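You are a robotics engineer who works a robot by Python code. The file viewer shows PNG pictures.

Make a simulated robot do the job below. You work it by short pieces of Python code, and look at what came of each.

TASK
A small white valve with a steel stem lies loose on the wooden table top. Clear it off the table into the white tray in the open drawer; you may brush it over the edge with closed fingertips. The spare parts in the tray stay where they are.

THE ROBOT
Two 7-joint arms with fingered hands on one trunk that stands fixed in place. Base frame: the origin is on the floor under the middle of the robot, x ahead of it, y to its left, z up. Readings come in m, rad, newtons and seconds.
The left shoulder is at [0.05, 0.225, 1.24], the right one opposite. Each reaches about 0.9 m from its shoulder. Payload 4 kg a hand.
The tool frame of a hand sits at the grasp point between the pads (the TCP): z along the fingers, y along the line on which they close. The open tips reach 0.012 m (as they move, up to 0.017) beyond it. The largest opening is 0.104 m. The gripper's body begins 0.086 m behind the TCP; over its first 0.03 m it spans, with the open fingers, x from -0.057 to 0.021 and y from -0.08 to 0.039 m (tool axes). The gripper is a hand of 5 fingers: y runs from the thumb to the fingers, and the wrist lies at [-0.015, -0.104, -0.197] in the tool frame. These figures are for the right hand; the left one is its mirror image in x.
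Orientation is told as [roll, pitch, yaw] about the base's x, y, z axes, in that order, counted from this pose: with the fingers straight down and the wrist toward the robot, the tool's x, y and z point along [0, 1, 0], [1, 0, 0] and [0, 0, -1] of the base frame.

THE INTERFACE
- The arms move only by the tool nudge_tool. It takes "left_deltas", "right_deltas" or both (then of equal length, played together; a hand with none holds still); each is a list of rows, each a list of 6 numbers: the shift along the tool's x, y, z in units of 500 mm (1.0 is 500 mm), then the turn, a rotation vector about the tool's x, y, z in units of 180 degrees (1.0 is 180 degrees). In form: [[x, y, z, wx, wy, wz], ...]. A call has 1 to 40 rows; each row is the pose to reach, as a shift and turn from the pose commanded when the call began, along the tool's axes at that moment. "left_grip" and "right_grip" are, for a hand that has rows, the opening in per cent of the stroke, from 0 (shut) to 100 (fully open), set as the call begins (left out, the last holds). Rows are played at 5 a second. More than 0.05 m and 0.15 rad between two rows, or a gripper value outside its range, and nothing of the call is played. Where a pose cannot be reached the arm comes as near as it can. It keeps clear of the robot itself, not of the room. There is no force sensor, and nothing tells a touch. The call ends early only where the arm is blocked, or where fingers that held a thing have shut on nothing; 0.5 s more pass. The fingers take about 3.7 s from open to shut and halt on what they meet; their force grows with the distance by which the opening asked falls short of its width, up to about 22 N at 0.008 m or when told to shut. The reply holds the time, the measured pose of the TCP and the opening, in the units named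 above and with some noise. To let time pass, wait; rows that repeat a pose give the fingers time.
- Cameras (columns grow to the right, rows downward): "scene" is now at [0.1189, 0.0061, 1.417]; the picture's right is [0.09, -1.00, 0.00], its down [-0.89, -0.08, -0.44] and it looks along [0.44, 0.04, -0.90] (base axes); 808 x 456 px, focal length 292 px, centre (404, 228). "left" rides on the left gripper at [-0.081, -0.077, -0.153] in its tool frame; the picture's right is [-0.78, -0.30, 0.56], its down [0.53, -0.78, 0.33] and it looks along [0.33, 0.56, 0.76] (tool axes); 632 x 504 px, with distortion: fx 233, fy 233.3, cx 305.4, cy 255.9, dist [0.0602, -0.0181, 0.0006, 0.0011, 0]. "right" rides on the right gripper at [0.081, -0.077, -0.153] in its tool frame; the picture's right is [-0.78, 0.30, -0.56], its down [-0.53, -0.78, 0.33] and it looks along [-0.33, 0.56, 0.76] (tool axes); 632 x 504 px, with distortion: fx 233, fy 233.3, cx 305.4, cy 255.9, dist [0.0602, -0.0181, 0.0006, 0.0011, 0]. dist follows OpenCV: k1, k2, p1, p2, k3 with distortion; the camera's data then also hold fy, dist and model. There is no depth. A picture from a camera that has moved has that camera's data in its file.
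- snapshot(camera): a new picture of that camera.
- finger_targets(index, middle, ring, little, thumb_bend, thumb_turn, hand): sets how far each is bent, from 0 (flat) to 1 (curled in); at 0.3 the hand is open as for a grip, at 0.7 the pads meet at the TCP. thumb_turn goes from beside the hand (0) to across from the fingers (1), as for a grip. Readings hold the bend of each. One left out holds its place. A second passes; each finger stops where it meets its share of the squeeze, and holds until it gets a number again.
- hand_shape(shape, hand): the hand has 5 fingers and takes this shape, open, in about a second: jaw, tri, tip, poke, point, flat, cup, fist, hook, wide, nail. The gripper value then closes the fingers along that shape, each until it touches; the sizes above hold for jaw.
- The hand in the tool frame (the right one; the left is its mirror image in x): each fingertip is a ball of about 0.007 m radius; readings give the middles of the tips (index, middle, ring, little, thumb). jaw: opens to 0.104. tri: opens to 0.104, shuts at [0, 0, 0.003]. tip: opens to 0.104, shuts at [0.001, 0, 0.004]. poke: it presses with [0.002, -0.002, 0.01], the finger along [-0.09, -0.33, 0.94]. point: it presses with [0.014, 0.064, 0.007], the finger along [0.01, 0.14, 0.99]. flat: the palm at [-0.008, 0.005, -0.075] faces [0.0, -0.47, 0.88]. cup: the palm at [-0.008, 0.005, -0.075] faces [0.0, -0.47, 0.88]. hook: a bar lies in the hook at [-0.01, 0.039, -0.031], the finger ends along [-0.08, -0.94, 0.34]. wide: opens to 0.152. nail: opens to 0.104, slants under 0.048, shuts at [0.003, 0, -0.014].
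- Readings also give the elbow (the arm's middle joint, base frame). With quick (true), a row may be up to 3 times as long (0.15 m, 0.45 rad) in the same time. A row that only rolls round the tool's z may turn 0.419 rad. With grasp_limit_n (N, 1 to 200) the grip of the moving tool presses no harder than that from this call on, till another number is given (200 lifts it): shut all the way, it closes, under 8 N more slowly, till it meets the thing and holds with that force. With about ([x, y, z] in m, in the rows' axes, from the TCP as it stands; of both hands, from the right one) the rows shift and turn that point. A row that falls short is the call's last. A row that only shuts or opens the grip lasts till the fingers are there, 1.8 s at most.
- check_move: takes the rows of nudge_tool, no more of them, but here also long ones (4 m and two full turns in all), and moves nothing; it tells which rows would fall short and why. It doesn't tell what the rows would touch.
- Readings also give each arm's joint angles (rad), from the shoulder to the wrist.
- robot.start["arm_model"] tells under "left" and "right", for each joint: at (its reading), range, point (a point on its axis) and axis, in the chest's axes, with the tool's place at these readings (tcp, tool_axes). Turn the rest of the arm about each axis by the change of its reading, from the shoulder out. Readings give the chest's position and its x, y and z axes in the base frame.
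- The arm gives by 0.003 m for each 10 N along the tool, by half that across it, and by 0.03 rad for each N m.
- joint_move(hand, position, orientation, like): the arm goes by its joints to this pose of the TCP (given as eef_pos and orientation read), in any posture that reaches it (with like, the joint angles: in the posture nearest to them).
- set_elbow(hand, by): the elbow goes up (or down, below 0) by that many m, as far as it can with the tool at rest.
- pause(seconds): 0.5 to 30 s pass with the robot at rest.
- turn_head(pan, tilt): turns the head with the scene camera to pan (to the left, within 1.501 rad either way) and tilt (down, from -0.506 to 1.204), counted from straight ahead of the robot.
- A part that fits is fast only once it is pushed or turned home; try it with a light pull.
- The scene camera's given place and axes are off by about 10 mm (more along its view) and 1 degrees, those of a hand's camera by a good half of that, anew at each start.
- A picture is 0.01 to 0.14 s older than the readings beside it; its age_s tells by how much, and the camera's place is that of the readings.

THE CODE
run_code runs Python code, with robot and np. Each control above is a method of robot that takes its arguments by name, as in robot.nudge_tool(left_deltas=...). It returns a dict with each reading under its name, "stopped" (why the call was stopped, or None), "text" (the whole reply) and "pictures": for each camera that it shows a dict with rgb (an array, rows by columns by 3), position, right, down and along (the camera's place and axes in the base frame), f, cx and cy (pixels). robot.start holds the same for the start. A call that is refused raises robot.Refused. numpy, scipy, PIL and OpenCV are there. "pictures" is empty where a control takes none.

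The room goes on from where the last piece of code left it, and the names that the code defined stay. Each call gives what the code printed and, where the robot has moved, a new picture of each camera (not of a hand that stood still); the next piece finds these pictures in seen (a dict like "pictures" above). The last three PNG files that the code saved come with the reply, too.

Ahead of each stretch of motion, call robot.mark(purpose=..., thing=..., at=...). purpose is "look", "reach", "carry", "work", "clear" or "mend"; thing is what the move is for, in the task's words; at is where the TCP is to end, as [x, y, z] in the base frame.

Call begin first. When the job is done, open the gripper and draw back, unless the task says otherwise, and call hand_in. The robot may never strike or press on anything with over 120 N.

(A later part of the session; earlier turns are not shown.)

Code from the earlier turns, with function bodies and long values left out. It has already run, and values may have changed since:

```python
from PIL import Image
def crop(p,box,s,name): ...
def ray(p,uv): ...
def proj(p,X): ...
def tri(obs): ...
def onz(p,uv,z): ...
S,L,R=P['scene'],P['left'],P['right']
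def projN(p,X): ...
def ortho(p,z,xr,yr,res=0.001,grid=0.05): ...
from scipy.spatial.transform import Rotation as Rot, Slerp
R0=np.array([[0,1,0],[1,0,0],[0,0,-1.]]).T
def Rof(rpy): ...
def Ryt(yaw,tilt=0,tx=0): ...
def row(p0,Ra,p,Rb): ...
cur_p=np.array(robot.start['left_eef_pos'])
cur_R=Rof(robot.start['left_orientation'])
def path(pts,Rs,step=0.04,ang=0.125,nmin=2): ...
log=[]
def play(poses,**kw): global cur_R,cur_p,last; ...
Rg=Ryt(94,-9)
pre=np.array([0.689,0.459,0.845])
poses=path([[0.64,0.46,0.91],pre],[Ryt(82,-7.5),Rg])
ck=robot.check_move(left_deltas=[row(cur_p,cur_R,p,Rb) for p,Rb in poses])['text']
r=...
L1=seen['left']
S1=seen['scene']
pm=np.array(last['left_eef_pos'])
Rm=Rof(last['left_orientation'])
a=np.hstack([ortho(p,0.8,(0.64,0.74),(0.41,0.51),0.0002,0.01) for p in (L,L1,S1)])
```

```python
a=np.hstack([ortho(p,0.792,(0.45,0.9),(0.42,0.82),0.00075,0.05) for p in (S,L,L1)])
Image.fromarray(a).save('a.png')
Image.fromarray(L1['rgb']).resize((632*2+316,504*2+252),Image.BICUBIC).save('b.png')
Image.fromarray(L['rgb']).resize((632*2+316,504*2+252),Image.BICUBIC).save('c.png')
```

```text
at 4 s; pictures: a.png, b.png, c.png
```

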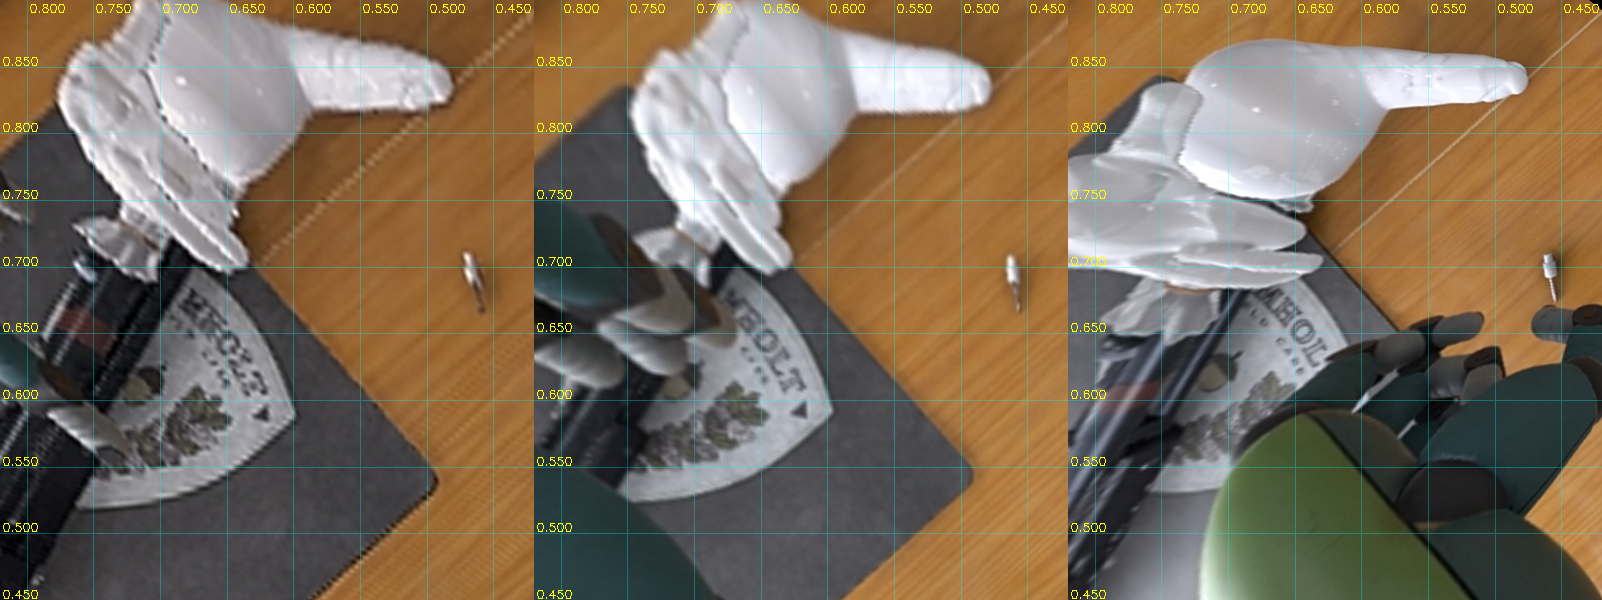

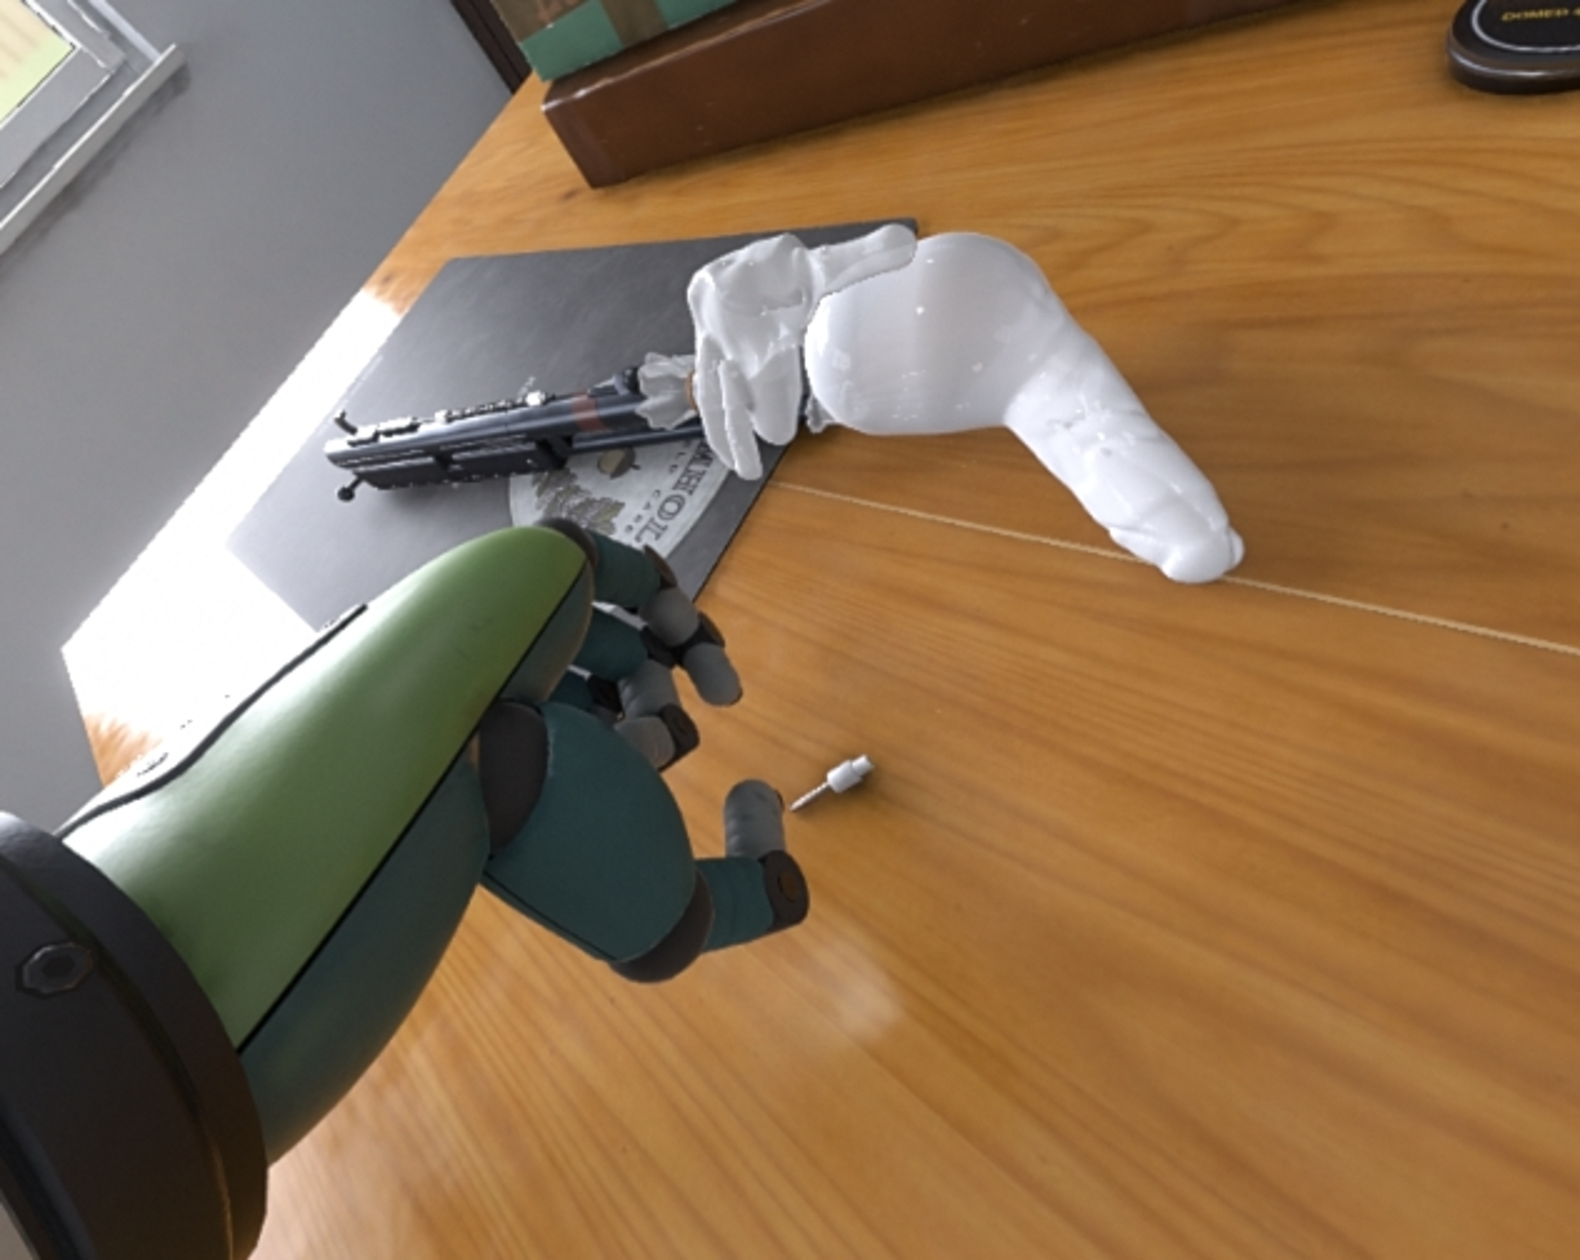

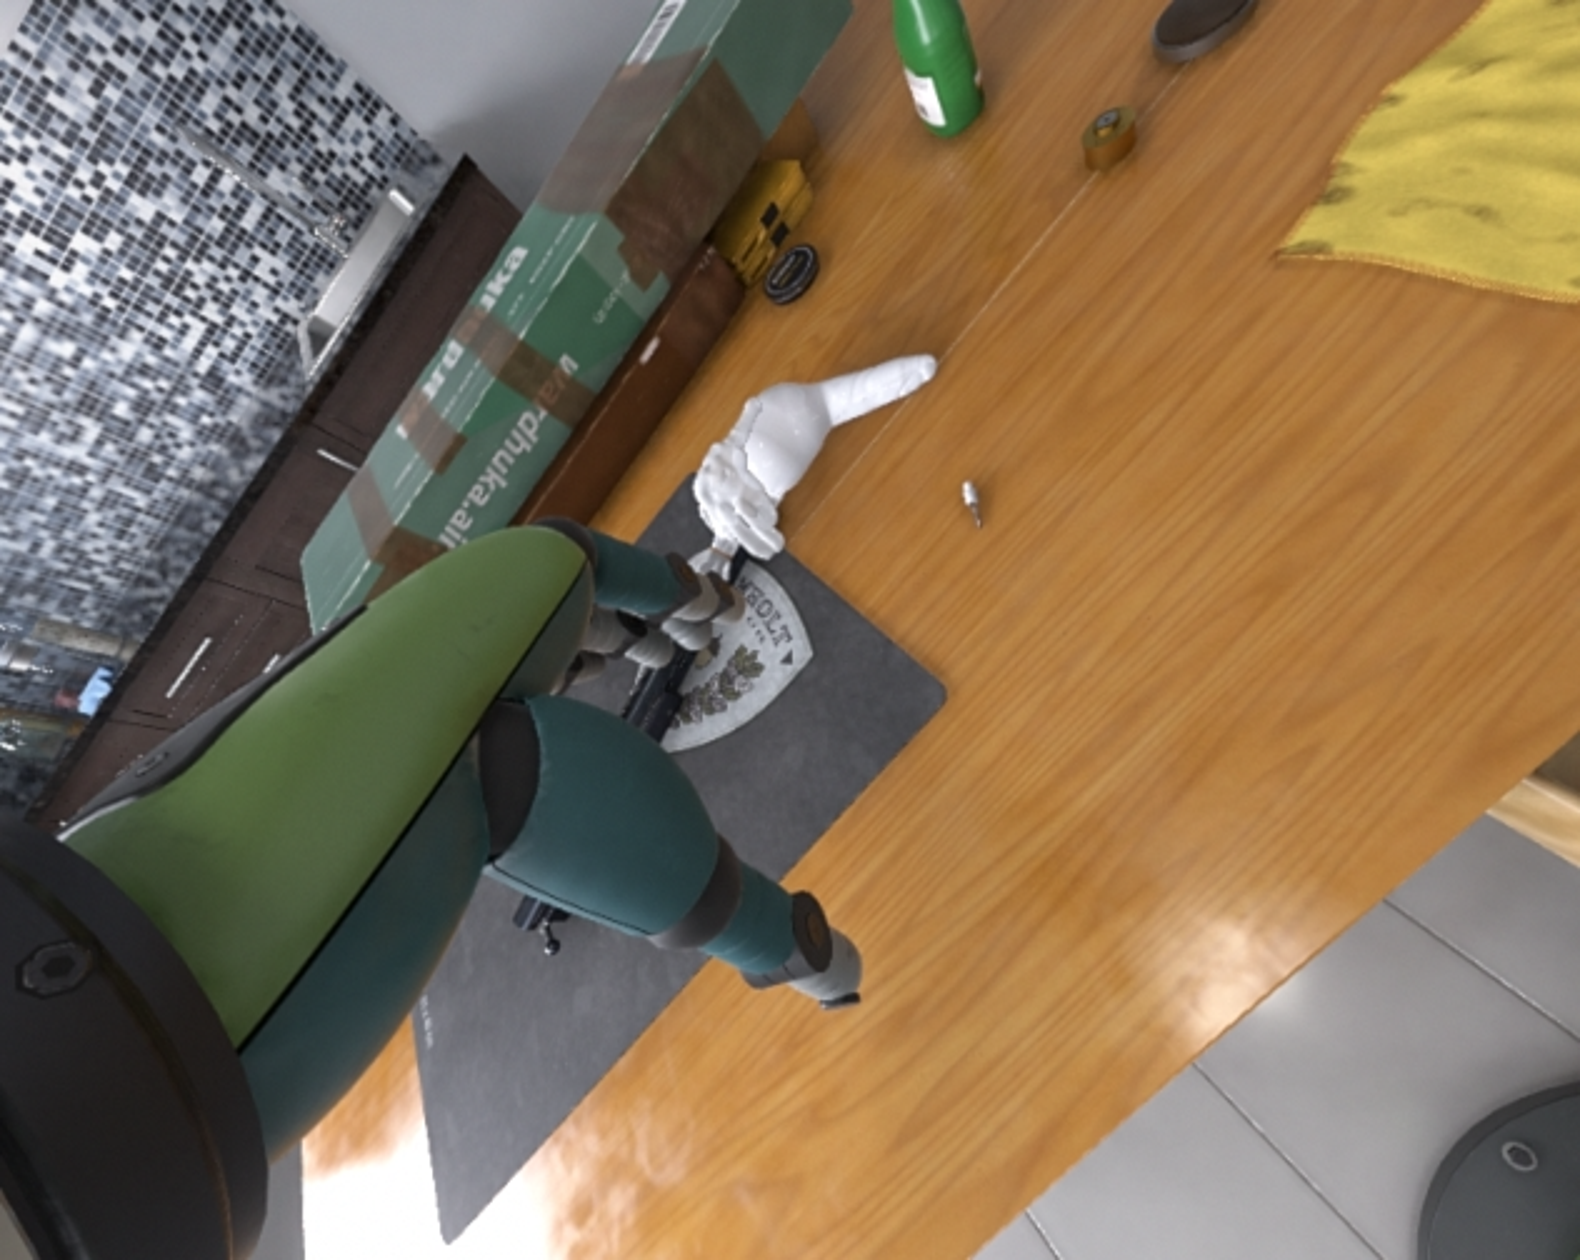

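```python
from scipy.optimize import least_squares
def corr(p,e):
    A=np.array([p['right'],p['down'],p['along']]).T
    B=A@Rot.from_rotvec(e[3:]).as_matrix()
    q=dict(p);q['position']=p['position']+A@e[:3];q['right'],q['down'],q['along']=B.T;return q
def u25(x,y):return (x/2.5-.5,y/2.5-.5)
def uo(p,i,c,r): return tuple(proj(p,[0.9-r*0.00075,0.82-(c-534*i)*0.00075,0.792]))
def u8(x,y):return (250+x/8-.5,240+y/8-.5)
V={'S':(S,0),'L':(L,1),'R':(R,2),'L1':(L1,1)}
# name: (height over table or None, obs)
F={'body':(0.0045,[('L1',u8(700,565),.3),('L',(360+338/12-.5,170+345/12-.5),.5),('S',(235+320/12-.5,80+640/12-.5),.6),('R',(70+385/12-.5,105/12-.5),.7)]),
'tip':(None,[('L1',u8(533,668),.3),('L',(360+382/12-.5,170+488/12-.5),.6),('S',(235+313/12-.5,80+727/12-.5),.6),('R',(70+165/12-.5,130/12-.5),.7)]),
'end':(None,[('L1',u8(780,517),.3),('L',(360+318/12-.5,170+285/12-.5),.8),('S',(235+323/12-.5,80+597/12-.5),.8),('R',(70+495/12-.5,98/12-.5),.9)]),
'cloth':(0.001,[('S',(337.3,109.5),.7),('L',(510.3,101.5),.7),('R',(247.5,123),1)]),
'cloth2':(0.001,[('S',(374.5,149.5),.7),('R',(228.5,208.5),.7)]),
'matfar':(0.003,[('L',u25(449,1244),.7),('L1',u25(226,545),.7)]),
'matnear':(0.003,[('L',u25(946,693),.5),('S',uo(S,0,437,480),.5)]),
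'logotip':(0.003,[('L',uo(L,1,833,411),.5),('S',uo(S,0,296,416),.5)]),
'tri':(0.003,[('L',uo(L,1,800,410),.3),('S',uo(S,0,263,414),.4)]),
'O':(0.003,[('L',uo(L,1,760,343),.4),('S',uo(S,0,223,343),.6),('L1',u25(677,500),.4)]),
'seam':(0.002,[('L',uo(L,1,797,269),1.5),('L1',u25(769,482),.6)]),
'matback':(0.003,[('L',uo(L,1,625,87),1),('L1',u25(914,219),.6)]),
'brass':(None,[('L',(340+412/4-.5,188/4-.5),.5),('S',(326,64.5),1.2)]),
}
for n,a,b in [('o1',(375,227),(102.2,304.8)),('o2',(382.1,219.8),(131.3,303)),('o3',(389.4,212.4),(157.2,301.4)),('g1',(396.4,232.3),(123.9,345)),('g2',(406.4,223.3),(159,342.6)),('g3',(416,214.5),(189.3,340.4))]:
    F[n]=('tray',[('S',a,.4),('R',b,.4)])
ps=np.array(robot.start['left_eef_pos']);Rs_=Rof(robot.start['left_orientation'])
pr=np.array(robot.start['right_eef_pos']);Rr=Rof(robot.start['right_orientation'])
K=[('L1',pm+Rm@last['left_fingertips'][0],u8(308,272),1.5),('L1',pm+Rm@last['left_fingertips'][4],u8(411,664),1.5),
   ('L',ps+Rs_@[0,-0.0592,0.0022],u25(830,972),2),('R',pr+Rr@[0,-0.0588,0.0027],(283.5,376),2),('S',pr+Rr@[0,-0.0588,0.0027],(435,154),1.5),
   ('S',pm+Rm@last['left_fingertips'][4],(235+275/12-.5,80+425/12-.5),1.5)]
def solve(verbose=True):
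    names=list(F)
    X0=[tri([(V[v][0],uv) for v,uv,s in F[n][1]])[0] for n in names]
    vs=list(V)
    x0=np.r_[np.zeros(18),0.795,0.668,np.ravel(X0),np.zeros(6*len(vs))]
    def cams(x):
        pe=x[20+3*len(names):].reshape(-1,6)
        return {v:corr(V[v][0],x[6*V[v][1]:6*V[v][1]+6]+pe[i]) for i,v in enumerate(vs)}
    def res(x):
        C=cams(x);r=[]
        for i,n in enumerate(names):
            X=x[20+3*i:23+3*i];h=F[n][0]
            for v,uv,s in F[n][1]: r+=list((np.array(projN(C[v],X))-uv)/s)
            if h=='tray': r.append((X[2]-x[19])/0.0005)
            elif h is not None: r.append((X[2]-x[18]-h)/0.001)
        for v,X,uv,s in K: r+=list((np.array(projN(C[v],X))-uv)/s)
        r+=list(x[:6]/[.007,.007,.012,.012,.012,.012]);r+=list(x[6:18]/([.004]*3+[.007]*3+[.004]*3+[.007]*3))
        r+=list((x[20+3*len(names):].reshape(-1,6)/([.0005]*3+[.0012]*3)).ravel())
        return np.array(r)
    s=least_squares(res,x0,x_scale=0.01);x=s.x;sd=np.sqrt(np.diag(np.linalg.inv(s.jac.T@s.jac)));C=cams(x)
    print('cost',s.cost,len(s.fun)-len(x));print(x[:18].reshape(3,6).round(4));print('table',x[18].round(4),sd[18].round(4),'tray',x[19].round(4),sd[19].round(4))
    out={}
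    for i,n in enumerate(names):
        out[n]=x[20+3*i:23+3*i]
        if verbose or i<3: print(n,out[n].round(4),sd[20+3*i:23+3*i].round(4),[(v,(proj(C[v],out[n])-uv).round(1).tolist()) for v,uv,_ in F[n][1]])
    for v,X,uv,_ in K: print(v,(proj(C[v],X)-uv).round(1))
    return x,C,out
x,C,out=solve()
```

```text
cost 23.57443296072662 61
[[ 0.0005 -0.0001  0.0109 -0.0022 -0.0026  0.0108]
 [ 0.0019 -0.0007  0.0052  0.0025 -0.0011  0.0018]
 [-0.0042  0.0042  0.0061 -0.0087  0.0056 -0.0034]]
table 0.7798 0.0022 tray 0.6693 0.0056
body [0.6986 0.4623 0.7857] [0.0008 0.0008 0.0021] [('L1', [0.0, -0.1]), ('L', [0.2, 0.6]), ('S', [0.3, 0.2]), ('R', [0.4, 0.4])]
tip [0.6736 0.4589 0.7835] [0.0009 0.0008 0.002 ] [('L1', [-0.0, 0.0]), ('L', [0.1, 0.1]), ('S', [-0.2, 0.3]), ('R', [0.2, -0.1])]
end [0.7103 0.4632 0.788 ] [0.0008 0.0009 0.0023] [('L1', [0.0, -0.0]), ('L', [0.5, 0.0]), ('S', [0.6, 0.1]), ('R', [-0.4, -0.3])]
cloth [0.8117 0.2648 0.7803] [0.0021 0.0013 0.0023] [('S', [0.5, 0.2]), ('L', [0.0, -0.6]), ('R', [-1.4, -0.7])]
cloth2 [0.6663 0.1363 0.7808] [0.0018 0.0013 0.0024] [('S', [-0.3, 0.1]), ('R', [0.1, 0.1])]
matfar [0.1517 0.9404 0.783 ] [0.0041 0.0049 0.0024] [('L', [-0.1, 0.1]), ('L1', [0.3, 0.2])]
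matnear [0.5498 0.4944 0.7827] [0.0012 0.0013 0.0024] [('L', [-0.0, 0.2]), ('S', [0.1, -0.4])]
logotip [0.5985 0.6003 0.7828] [0.0014 0.0017 0.0024] [('L', [-0.0, 0.1]), ('S', [0.1, -0.1])]
tri [0.5996 0.6253 0.7828] [0.0012 0.0016 0.0024] [('L', [0.0, -0.0]), ('S', [-0.0, 0.1])]
O [0.6538 0.6575 0.7813] [0.0011 0.0015 0.0022] [('L', [-0.2, -0.8]), ('S', [-0.5, 0.3]), ('L1', [-0.3, 0.2])]
seam [0.7102 0.6314 0.7818] [0.0012 0.0021 0.0024] [('L', [-1.2, -0.6]), ('L1', [0.0, 0.1])]
matback [0.8464 0.7627 0.7832] [0.0017 0.003  0.0024] [('L', [-1.2, 0.5]), ('L1', [0.3, 0.3])]
brass [0.9872 0.3298 0.8042] [0.0099 0.0018 0.0069] [('L', [0.1, 0.1]), ('S', [-0.0, -1.2])]
o1 [0.483  0.1226 0.6694] [0.0018 0.0014 0.0056] [('S', [-0.2, 0.2]), ('R', [0.1, 0.0])]
o2 [0.5083 0.1047 0.6693] [0.002  0.0013 0.0056] [('S', [0.0, -0.1]), ('R', [-0.0, 0.0])]
o3 [0.5338 0.0867 0.6693] [0.0022 0.0012 0.0056] [('S', [-0.1, 0.0]), ('R', [0.0, 0.0])]
g1 [0.472  0.0609 0.6693] [0.0019 0.0013 0.0056] [('S', [-0.2, -0.1]), ('R', [0.0, 0.1])]
g2 [0.5025 0.0348 0.6693] [0.0021 0.0013 0.0056] [('S', [-0.0, -0.1]), ('R', [-0.0, 0.0])]
g3 [0.5329 0.009  0.6693] [0.0023 0.0014 0.0056] [('S', [0.1, -0.0]), ('R', [-0.0, -0.0])]
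L1 [-0.5 -0. ]
L1 [1.9 2.4]
L [-0.6 -2.7]
R [-1.4 -0.3]
S [1.  0.1]
S [0.2 0.1]
at 4 s; pictures: none, as the robot has not moved
```

```python
mid=np.array([-0.0023,0,-0.0145])
g=np.array([0.698,0.4622,0.7865])
for yaw,t in [(94,-9),(94,-11),(94,-13),(92,-10),(92,-12),(90,-9),(90,-11),(96,-13)]:
    Rb=Ryt(yaw,t);p=g-Rb@mid
    w=p+Rb@[0.015,-0.104,-0.197]
    r=robot.check_move(left_deltas=[row(cur_p,cur_R,p+[0,0,0.02],Rb),row(cur_p,cur_R,p,Rb),row(cur_p,cur_R,p+[0.002,0,-0.005],Rb)])
    print(yaw,t,p.round(4),np.linalg.norm(w-[0.05,0.225,1.24]).round(4),r['text'].split('\n')[0])
am=robot.start['arm_model']['left'];pt=np.array(am['point'])
print(np.linalg.norm(pt[3]-pt[1]),np.linalg.norm(pt[5]-pt[3]))
```

```text
94 -9 [0.698  0.4622 0.7718] 0.6818 left hand would fall short: row 3 (row 3: the arm is stretched; short by 0.005 m and 0.0 rad; no clear posture reaches the last pose from here; it does with the tool turned by [0.035, -0.524, 0.0] rad about the base axes)
94 -11 [0.6985 0.4622 0.7718] 0.6769 every row is in reach
94 -13 [0.699  0.4623 0.7719] 0.6722 every row is in reach
92 -10 [0.6983 0.4622 0.7718] 0.6763 every row is in reach
92 -12 [0.6988 0.4622 0.7718] 0.6716 every row is in reach
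90 -9 [0.698  0.4622 0.7718] 0.6758 every row is in reach
90 -11 [0.6985 0.4622 0.7718] 0.671 every row is in reach
96 -13 [0.699  0.4623 0.7719] 0.6753 every row is in reach
0.35056681246233223 0.3306072745721122
at 4 s; pictures: scene
```

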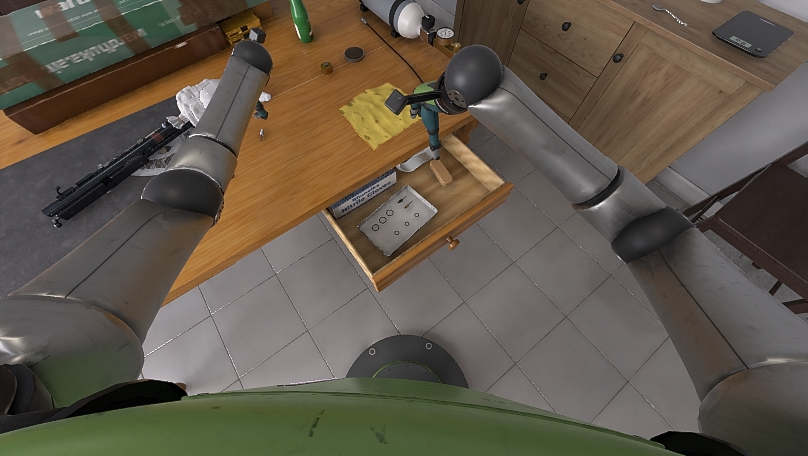

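```python
Rg=Ryt(92,-12)
pg=g-Rg@mid
robot.mark(purpose='reach',thing='small white valve',at=pg.round(4).tolist())
r=play(path([pg+[0,0,0.0135]],[Rg],step=0.02),left_grip=20)
L2=r['pictures']['left']
crop(L2,(250,240,370,380),8,'a.png')
```

```text
cmd [0.6988 0.4622 0.7853] stopped None
time: 5.6
left_eef_pos: [0.6985, 0.4619, 0.7849]
left_orientation: [-0.209, 0.0, 1.605]
left_opening: 0.02
left_shape: nail
left_bend: [0.72, 0.93, 0.95, 0.96, 0.5, 1.0]
left_fingertips: [[-0.0032, 0.0169, -0.0142], [0.009, -0.0032, -0.0469], [0.0248, -0.0077, -0.0544], [0.0359, -0.0081, -0.0622], [-0.0023, -0.0182, -0.015]]
left_joint angles: [0.904, 0.312, -0.415, 0.55, -0.157, -1.257, 1.78]
left_elbow: [0.3248, 0.3229, 1.0476]
left joints allow a turn about the tool's z of: [1.571, -0.175]
Traceback (most recent call last):
  File "code10", line 6, in <module>
    L2=r['pictures']['left']
       ~~~~~~~~~~~~~^^^^^^^^
KeyError: 'left'
at 6 s; pictures: scene, left
```

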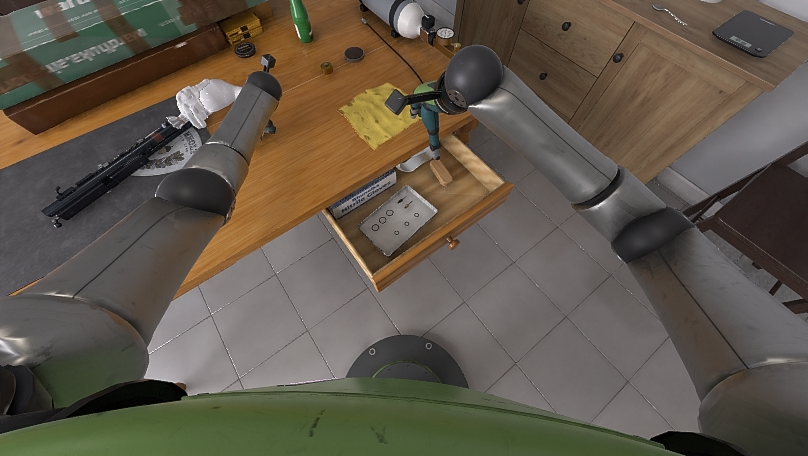

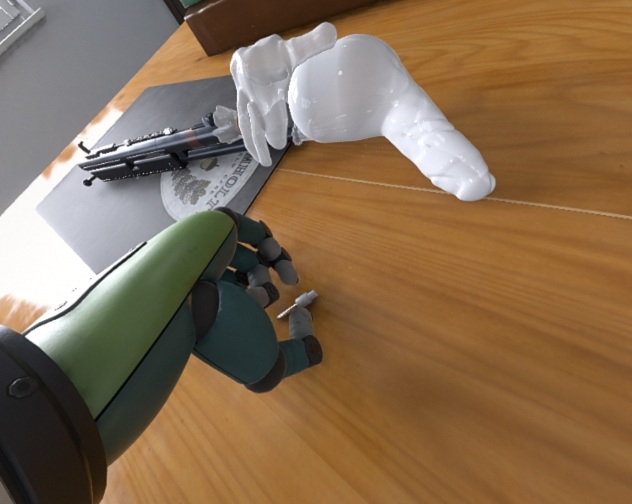

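```python
L2=seen['left'];c2=corr(L2,x[6:12])
crop(L2,(250,240,370,380),8,'a.png')
crop(L2,(20,60,320,240),5,'b.png')
pm2=np.array(last['left_eef_pos']);Rm2=Rof(last['left_orientation'])
for n in ['body','tip','end']: print(n,(proj(c2,out[n])+.5-[250,240])*8)
for n in ['O','seam','matfar','tri']: print(n,(proj(c2,out[n])+.5-[20,60])*5)
for i in (0,4):
    X=pm2+Rm2@last['left_fingertips'][i];print(X.round(4),(proj(c2,X)+.5-[250,240])*8)
```

```text
body [420.59413402 479.76190122]
tip [215.67460697 618.49934665]
end [516.84545506 415.3365126 ]
O [1067.49398021  593.67925033]
seam [1276.30728663  542.00932752]
matfar [ 77.28201334 745.35166506]
tri [895.21494748 775.62312353]
[0.6981 0.4788 0.7995] [314.26821916 287.07748034]
[0.6983 0.4437 0.8001] [406.37206111 630.17514399]
at 6 s; pictures: a.png, b.png
```

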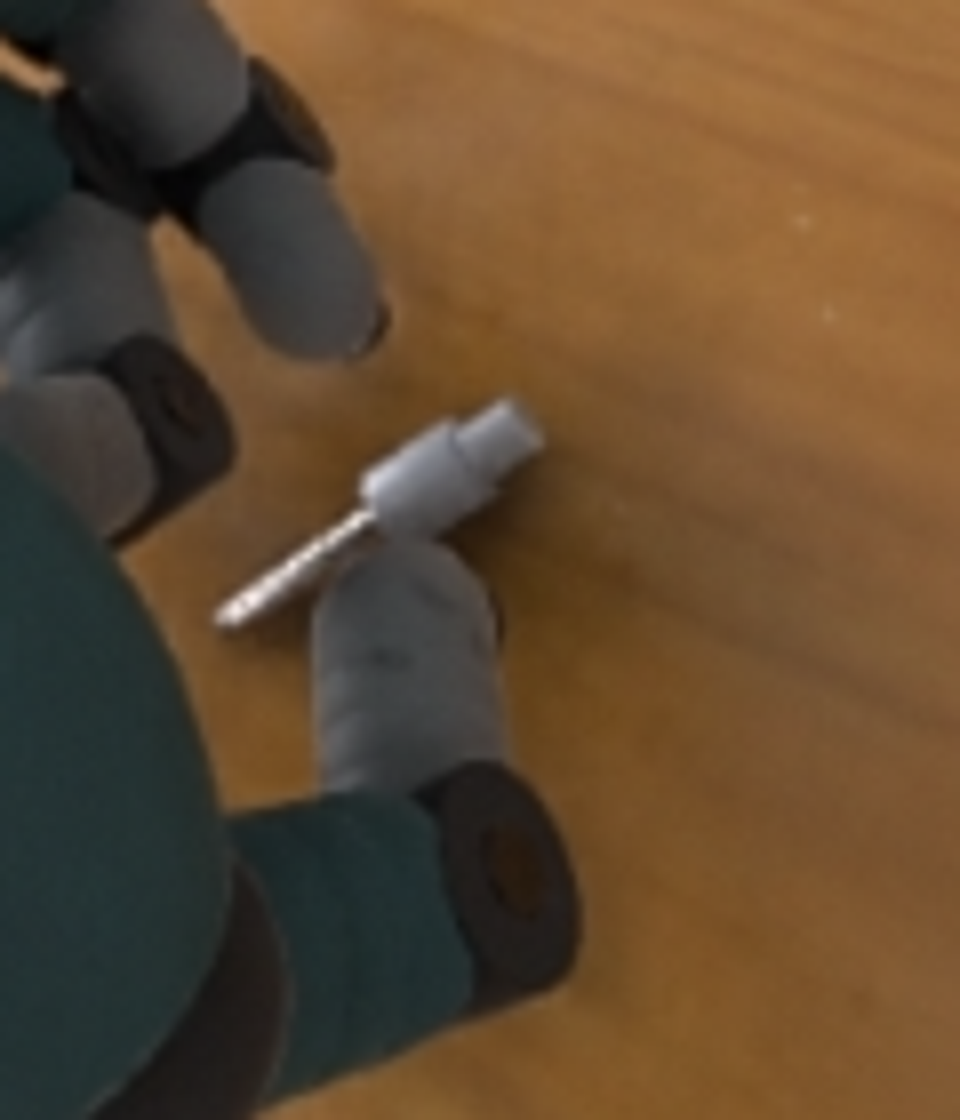

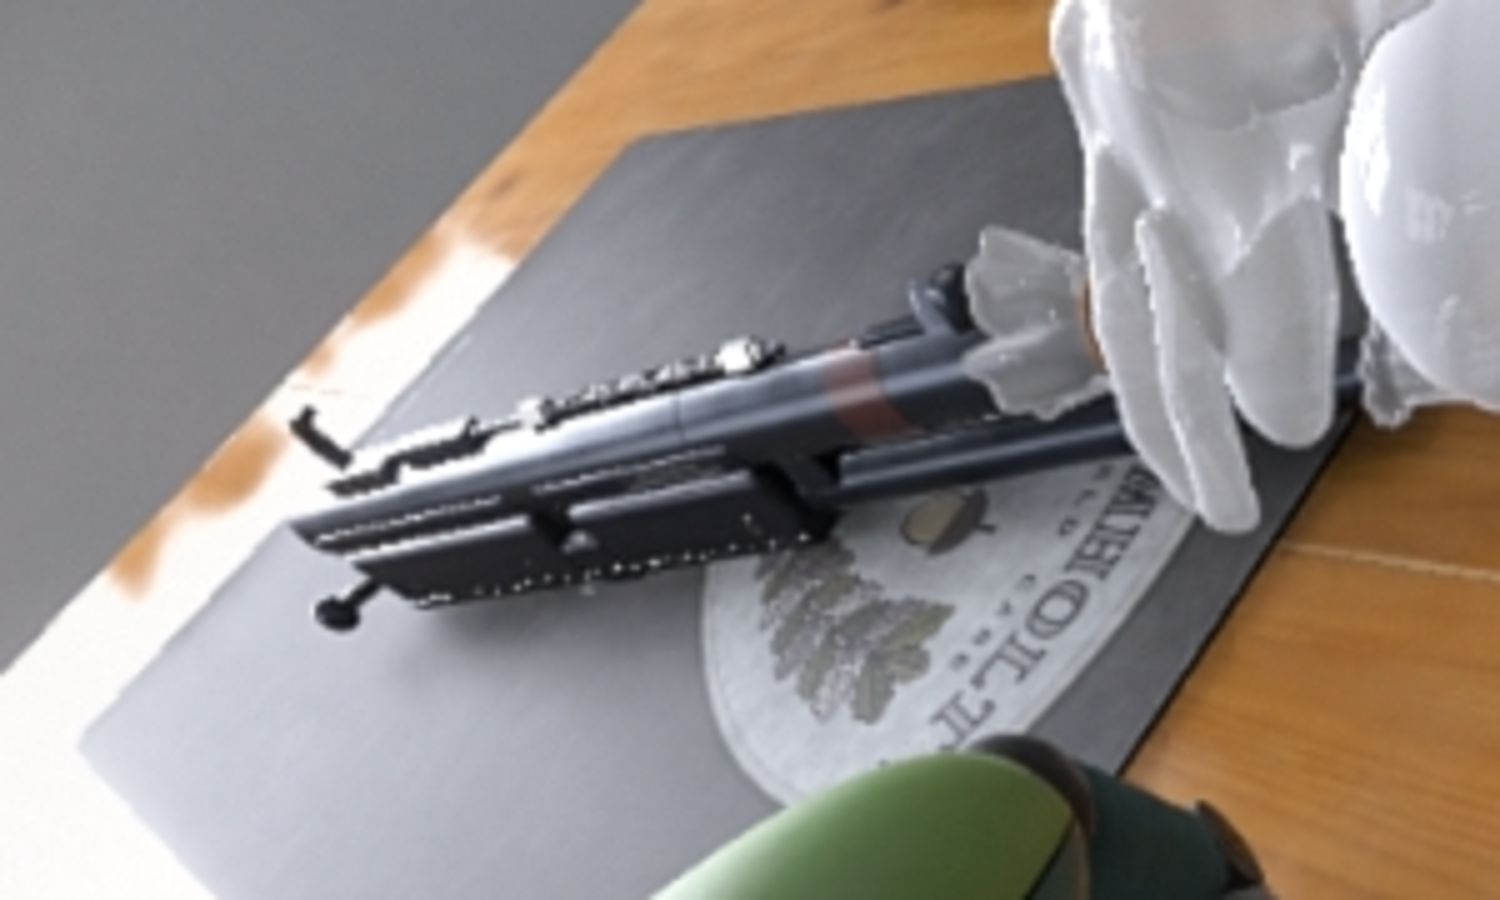

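```python
V['L2']=(L2,1)
u5=lambda a,b:(20+a/5-.5,60+b/5-.5)
F['body'][1].append(('L2',u8(428,481),.3));F['tip'][1].append(('L2',u8(223,621),.3));F['end'][1].append(('L2',u8(526,421),.3))
F['O'][1].append(('L2',u5(1060,611),.4));F['seam'][1].append(('L2',u5(1279,546),.5));F['matfar'][1].append(('L2',u5(78,745),.7))
K+= [('L2',pm2+Rm2@last['left_fingertips'][0],u8(314,292),1.5),('L2',pm2+Rm2@last['left_fingertips'][4],u8(405,625),1.5)]
x,C,out=solve()
```

```text
cost 42.059543026816826 77
[[ 0.0005 -0.0005  0.0101 -0.0036 -0.0017  0.0097]
 [ 0.002  -0.0016  0.0038 -0.001  -0.0005  0.0026]
 [-0.0042  0.0044  0.0066 -0.0097  0.0053 -0.0045]]
table 0.7786 0.0019 tray 0.6678 0.0055
body [0.6988 0.4625 0.7843] [0.0007 0.0008 0.0018] [('L1', [0.1, -0.3]), ('L', [-0.0, 0.6]), ('S', [0.4, 0.1]), ('R', [0.4, 0.2]), ('L2', [-0.1, 0.2])]
tip [0.6734 0.4588 0.7822] [0.0008 0.0007 0.0018] [('L1', [0.0, -0.1]), ('L', [-0.1, 0.0]), ('S', [-0.1, 0.2]), ('R', [0.1, -0.2]), ('L2', [-0.0, 0.1])]
end [0.7106 0.4634 0.7861] [0.0007 0.0008 0.002 ] [('L1', [0.2, -0.1]), ('L', [0.3, 0.1]), ('S', [0.8, 0.1]), ('R', [-0.3, 0.1]), ('L2', [-0.2, -0.0])]
cloth [0.8115 0.2642 0.7793] [0.002  0.0012 0.0021] [('S', [0.6, 0.1]), ('L', [-0.0, -0.5]), ('R', [-1.4, -0.6])]
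cloth2 [0.6665 0.1359 0.7797] [0.0018 0.0013 0.0022] [('S', [-0.3, 0.1]), ('R', [0.1, 0.1])]
matfar [0.1475 0.9438 0.7819] [0.0037 0.0041 0.0022] [('L', [-0.2, -0.0]), ('L1', [0.2, -0.3]), ('L2', [0.0, 0.5])]
matnear [0.5491 0.4942 0.7816] [0.0011 0.0013 0.0021] [('L', [-0.1, 0.2]), ('S', [0.2, -0.3])]
logotip [0.5977 0.6004 0.7816] [0.0014 0.0016 0.0022] [('L', [-0.0, 0.1]), ('S', [0.0, -0.1])]
tri [0.5988 0.6255 0.7816] [0.0012 0.0015 0.0022] [('L', [0.0, -0.0]), ('S', [-0.1, 0.1])]
O [0.6518 0.6566 0.7805] [0.001  0.0014 0.0019] [('L', [0.1, -0.5]), ('S', [-0.4, 0.5]), ('L1', [-1.1, 1.4]), ('L2', [0.8, -1.2])]
seam [0.7105 0.6323 0.7806] [0.0009 0.002  0.0021] [('L', [-1.4, -0.8]), ('L1', [0.2, 0.0]), ('L2', [-0.1, 0.1])]
matback [0.8468 0.7637 0.782 ] [0.0015 0.0029 0.0022] [('L', [-1.4, 0.1]), ('L1', [0.2, 0.3])]
brass [0.9865 0.3296 0.8032] [0.0099 0.0017 0.0069] [('L', [0.1, 0.1]), ('S', [-0.0, -1.1])]
o1 [0.4828 0.1221 0.6679] [0.0018 0.0013 0.0055] [('S', [-0.2, 0.2]), ('R', [0.1, 0.0])]
o2 [0.5082 0.1042 0.6678] [0.002  0.0012 0.0055] [('S', [0.0, -0.1]), ('R', [-0.0, 0.0])]
o3 [0.5337 0.0862 0.6678] [0.0022 0.0012 0.0055] [('S', [-0.1, 0.0]), ('R', [0.0, 0.0])]
g1 [0.4719 0.0603 0.6678] [0.0019 0.0012 0.0055] [('S', [-0.2, -0.1]), ('R', [0.0, 0.1])]
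g2 [0.5024 0.0341 0.6678] [0.0021 0.0013 0.0055] [('S', [-0.0, -0.1]), ('R', [-0.0, 0.0])]
g3 [0.5329 0.0083 0.6678] [0.0023 0.0014 0.0055] [('S', [0.1, -0.0]), ('R', [-0.0, -0.0])]
L1 [-0.7  0.1]
L1 [1.6 2.2]
L [-1.  -3.7]
R [-1.5 -0.5]
S [ 0.8 -0. ]
S [ 0.1 -0.3]
L2 [ 0.1 -0.2]
L2 [0.2 0.6]
at 6 s; pictures: none, as the robot has not moved
```

```python
pg=cur_p+[0.0002,0.001,-0.0143]
robot.mark(purpose='reach',thing='small white valve',at=pg.round(4).tolist())
r=play(path([pg],[Rg],step=0.008))
L3=robot.snapshot(camera='left')['pictures']['left']
crop(L3,(250,240,370,380),8,'a.png')
```

```text
cmd [0.699  0.4632 0.771 ] stopped None
time: 6.7
left_eef_pos: [0.6983, 0.4629, 0.7733]
left_orientation: [-0.211, -0.002, 1.605]
left_opening: 0.0202
left_shape: nail
left_bend: [0.72, 0.93, 0.95, 0.96, 0.5, 1.0]
left_fingertips: [[-0.0025, 0.0167, -0.0142], [0.009, -0.0032, -0.0469], [0.0248, -0.0077, -0.0544], [0.0359, -0.0081, -0.0622], [-0.0023, -0.0182, -0.015]]
left_joint angles: [0.927, 0.295, -0.421, 0.463, -0.169, -1.197, 1.799]
left_elbow: [0.3335, 0.3191, 1.0521]
left joints allow a turn about the tool's z of: [1.396, 0.0]
at 7 s; pictures: scene, left, a.png
```

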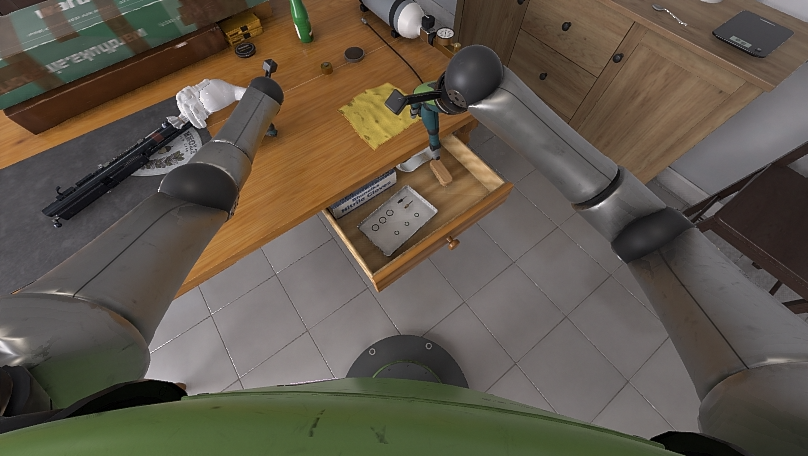

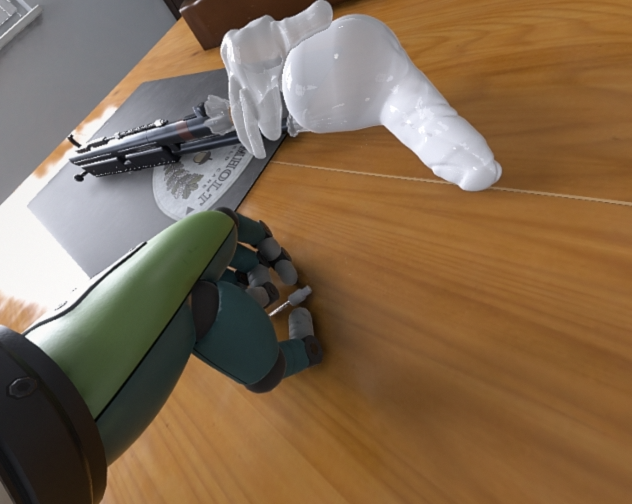

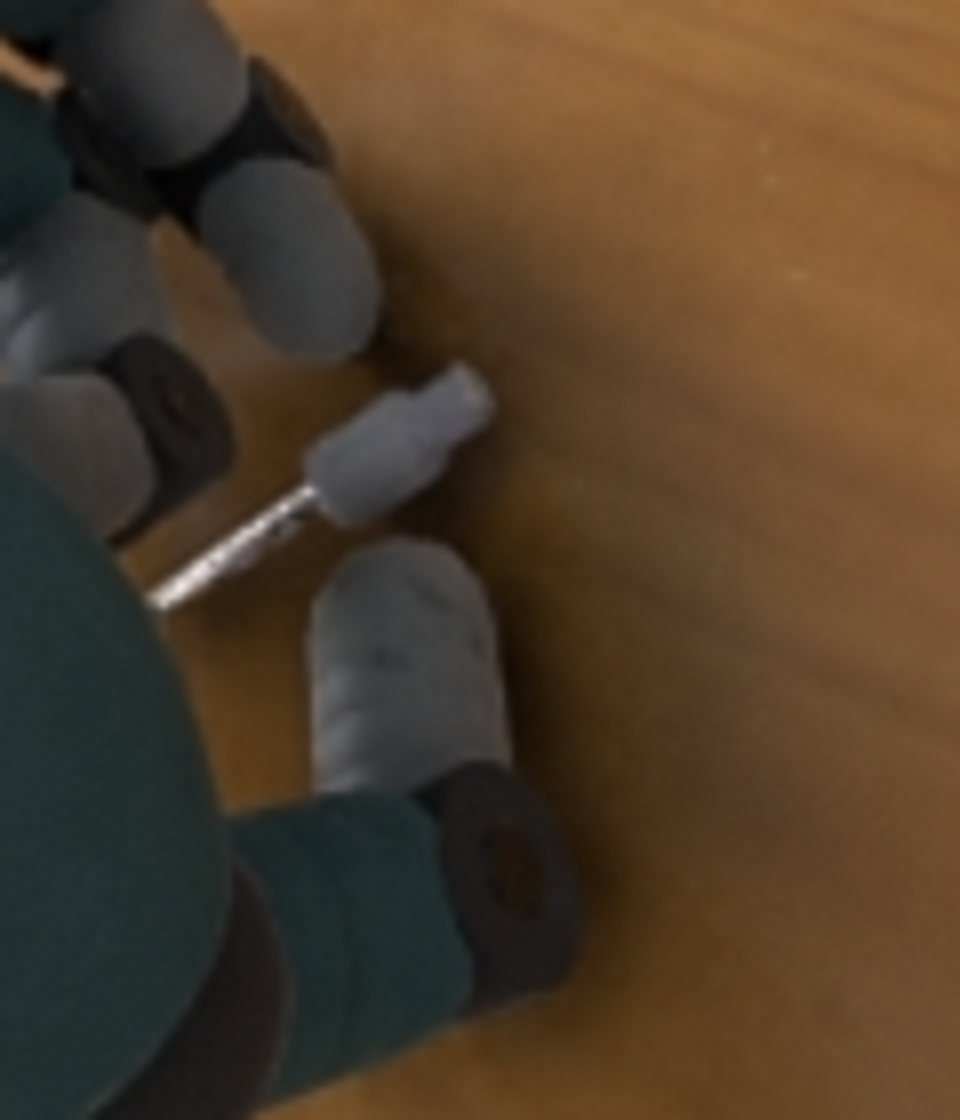

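```python
r=play([(cur_p,cur_R)],left_grip=0,grasp_limit_n=5)
L4=robot.snapshot(camera='left')['pictures']['left']
crop(L4,(250,240,370,380),8,'a.png')
```

```text
cmd [0.699  0.4632 0.771 ] stopped None
time: 8.2
left_eef_pos: [0.6978, 0.4639, 0.7719]
left_orientation: [-0.211, -0.002, 1.605]
left_opening: 0.0045
left_shape: nail
left_bend: [0.76, 0.96, 0.98, 0.99, 0.5, 1.0]
left_fingertips: [[-0.004, 0.0065, -0.0139], [0.0087, -0.0043, -0.0522], [0.0261, -0.0066, -0.0588], [0.036, -0.0083, -0.0654], [-0.0034, -0.011, -0.016]]
left_joint angles: [0.929, 0.293, -0.421, 0.457, -0.169, -1.196, 1.799]
left_elbow: [0.3326, 0.3202, 1.0528]
left joints allow a turn about the tool's z of: [1.396, 0.0]
at 8 s; pictures: scene, left, a.png
```

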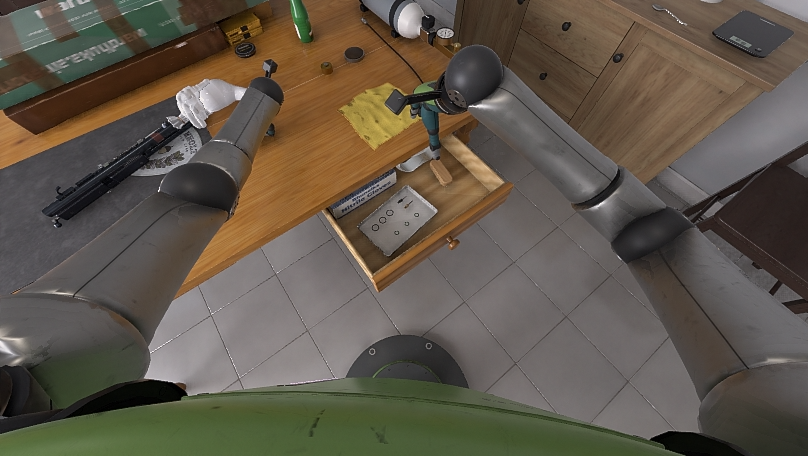

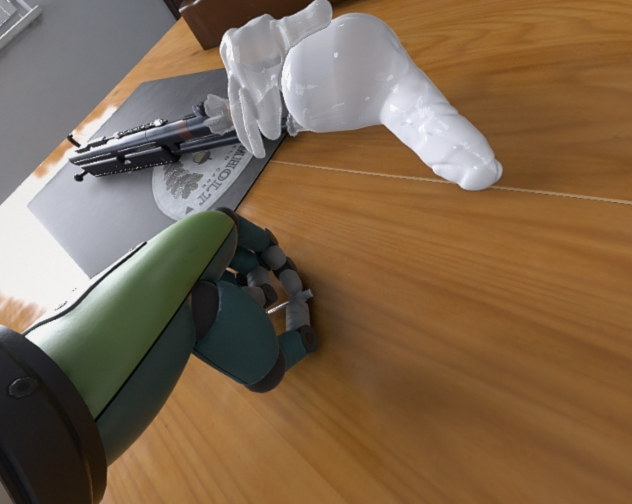

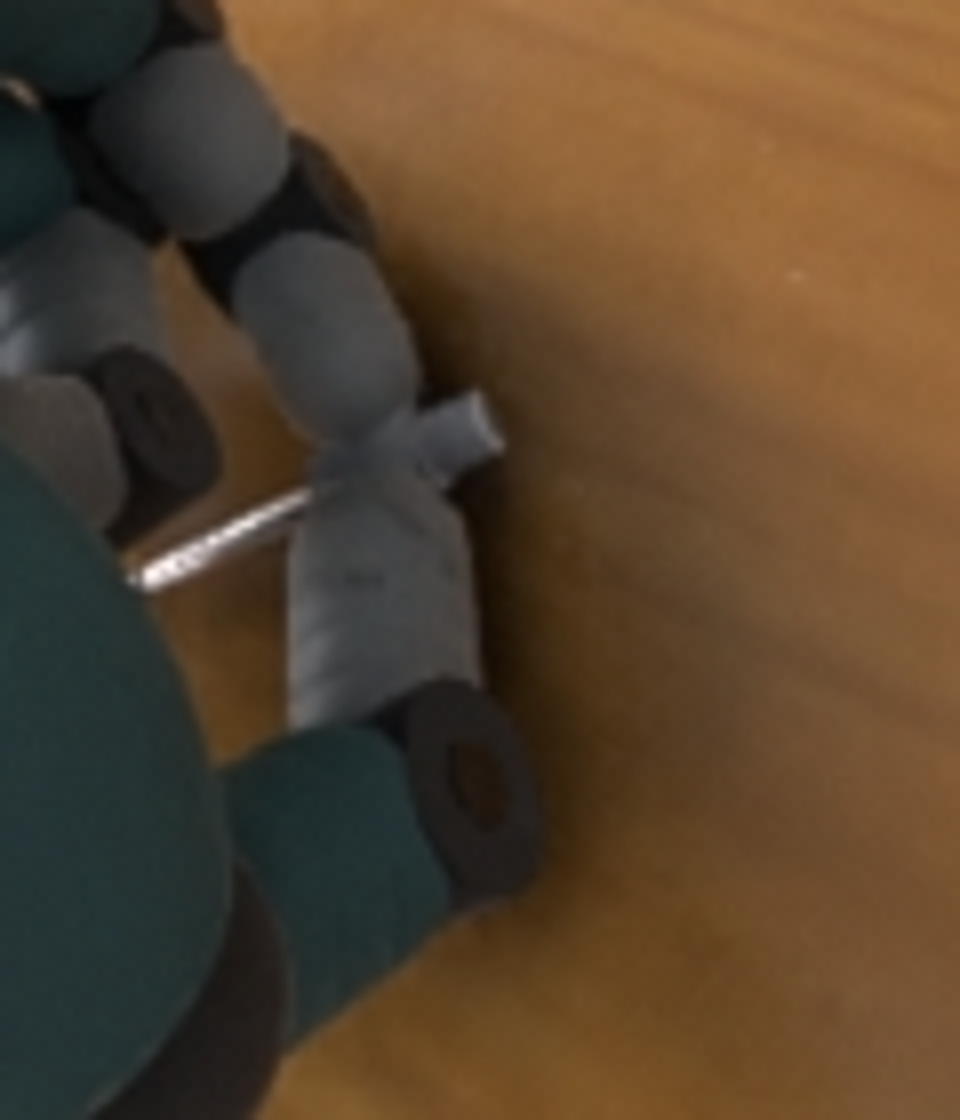

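```python
robot.mark(purpose='carry',thing='small white valve',at=(cur_p+[0,0,0.036]).round(4).tolist())
r=play([(cur_p+[0,0,h],cur_R) for h in (0.004,0.012,0.02,0.028,0.036)])
L5=robot.snapshot(camera='left')['pictures']['left']
crop(L5,(250,240,370,380),8,'a.png')
```

```text
cmd [0.699  0.4632 0.807 ] stopped None
time: 9.7
left_eef_pos: [0.6967, 0.4635, 0.8054]
left_orientation: [-0.211, -0.002, 1.605]
left_opening: 0.0031
left_shape: nail
left_bend: [0.75, 0.97, 0.99, 1.0, 0.5, 1.0]
left_fingertips: [[-0.0039, 0.0071, -0.0129], [0.008, -0.0027, -0.0539], [0.0251, -0.0064, -0.0605], [0.0367, -0.0066, -0.0667], [-0.0017, -0.0119, -0.0153]]
left_joint angles: [0.892, 0.349, -0.438, 0.653, -0.115, -1.332, 1.763]
left_elbow: [0.3225, 0.337, 1.0462]
left joints allow a turn about the tool's z of: [1.571, -0.175]
at 10 s; pictures: scene, left, a.png
```

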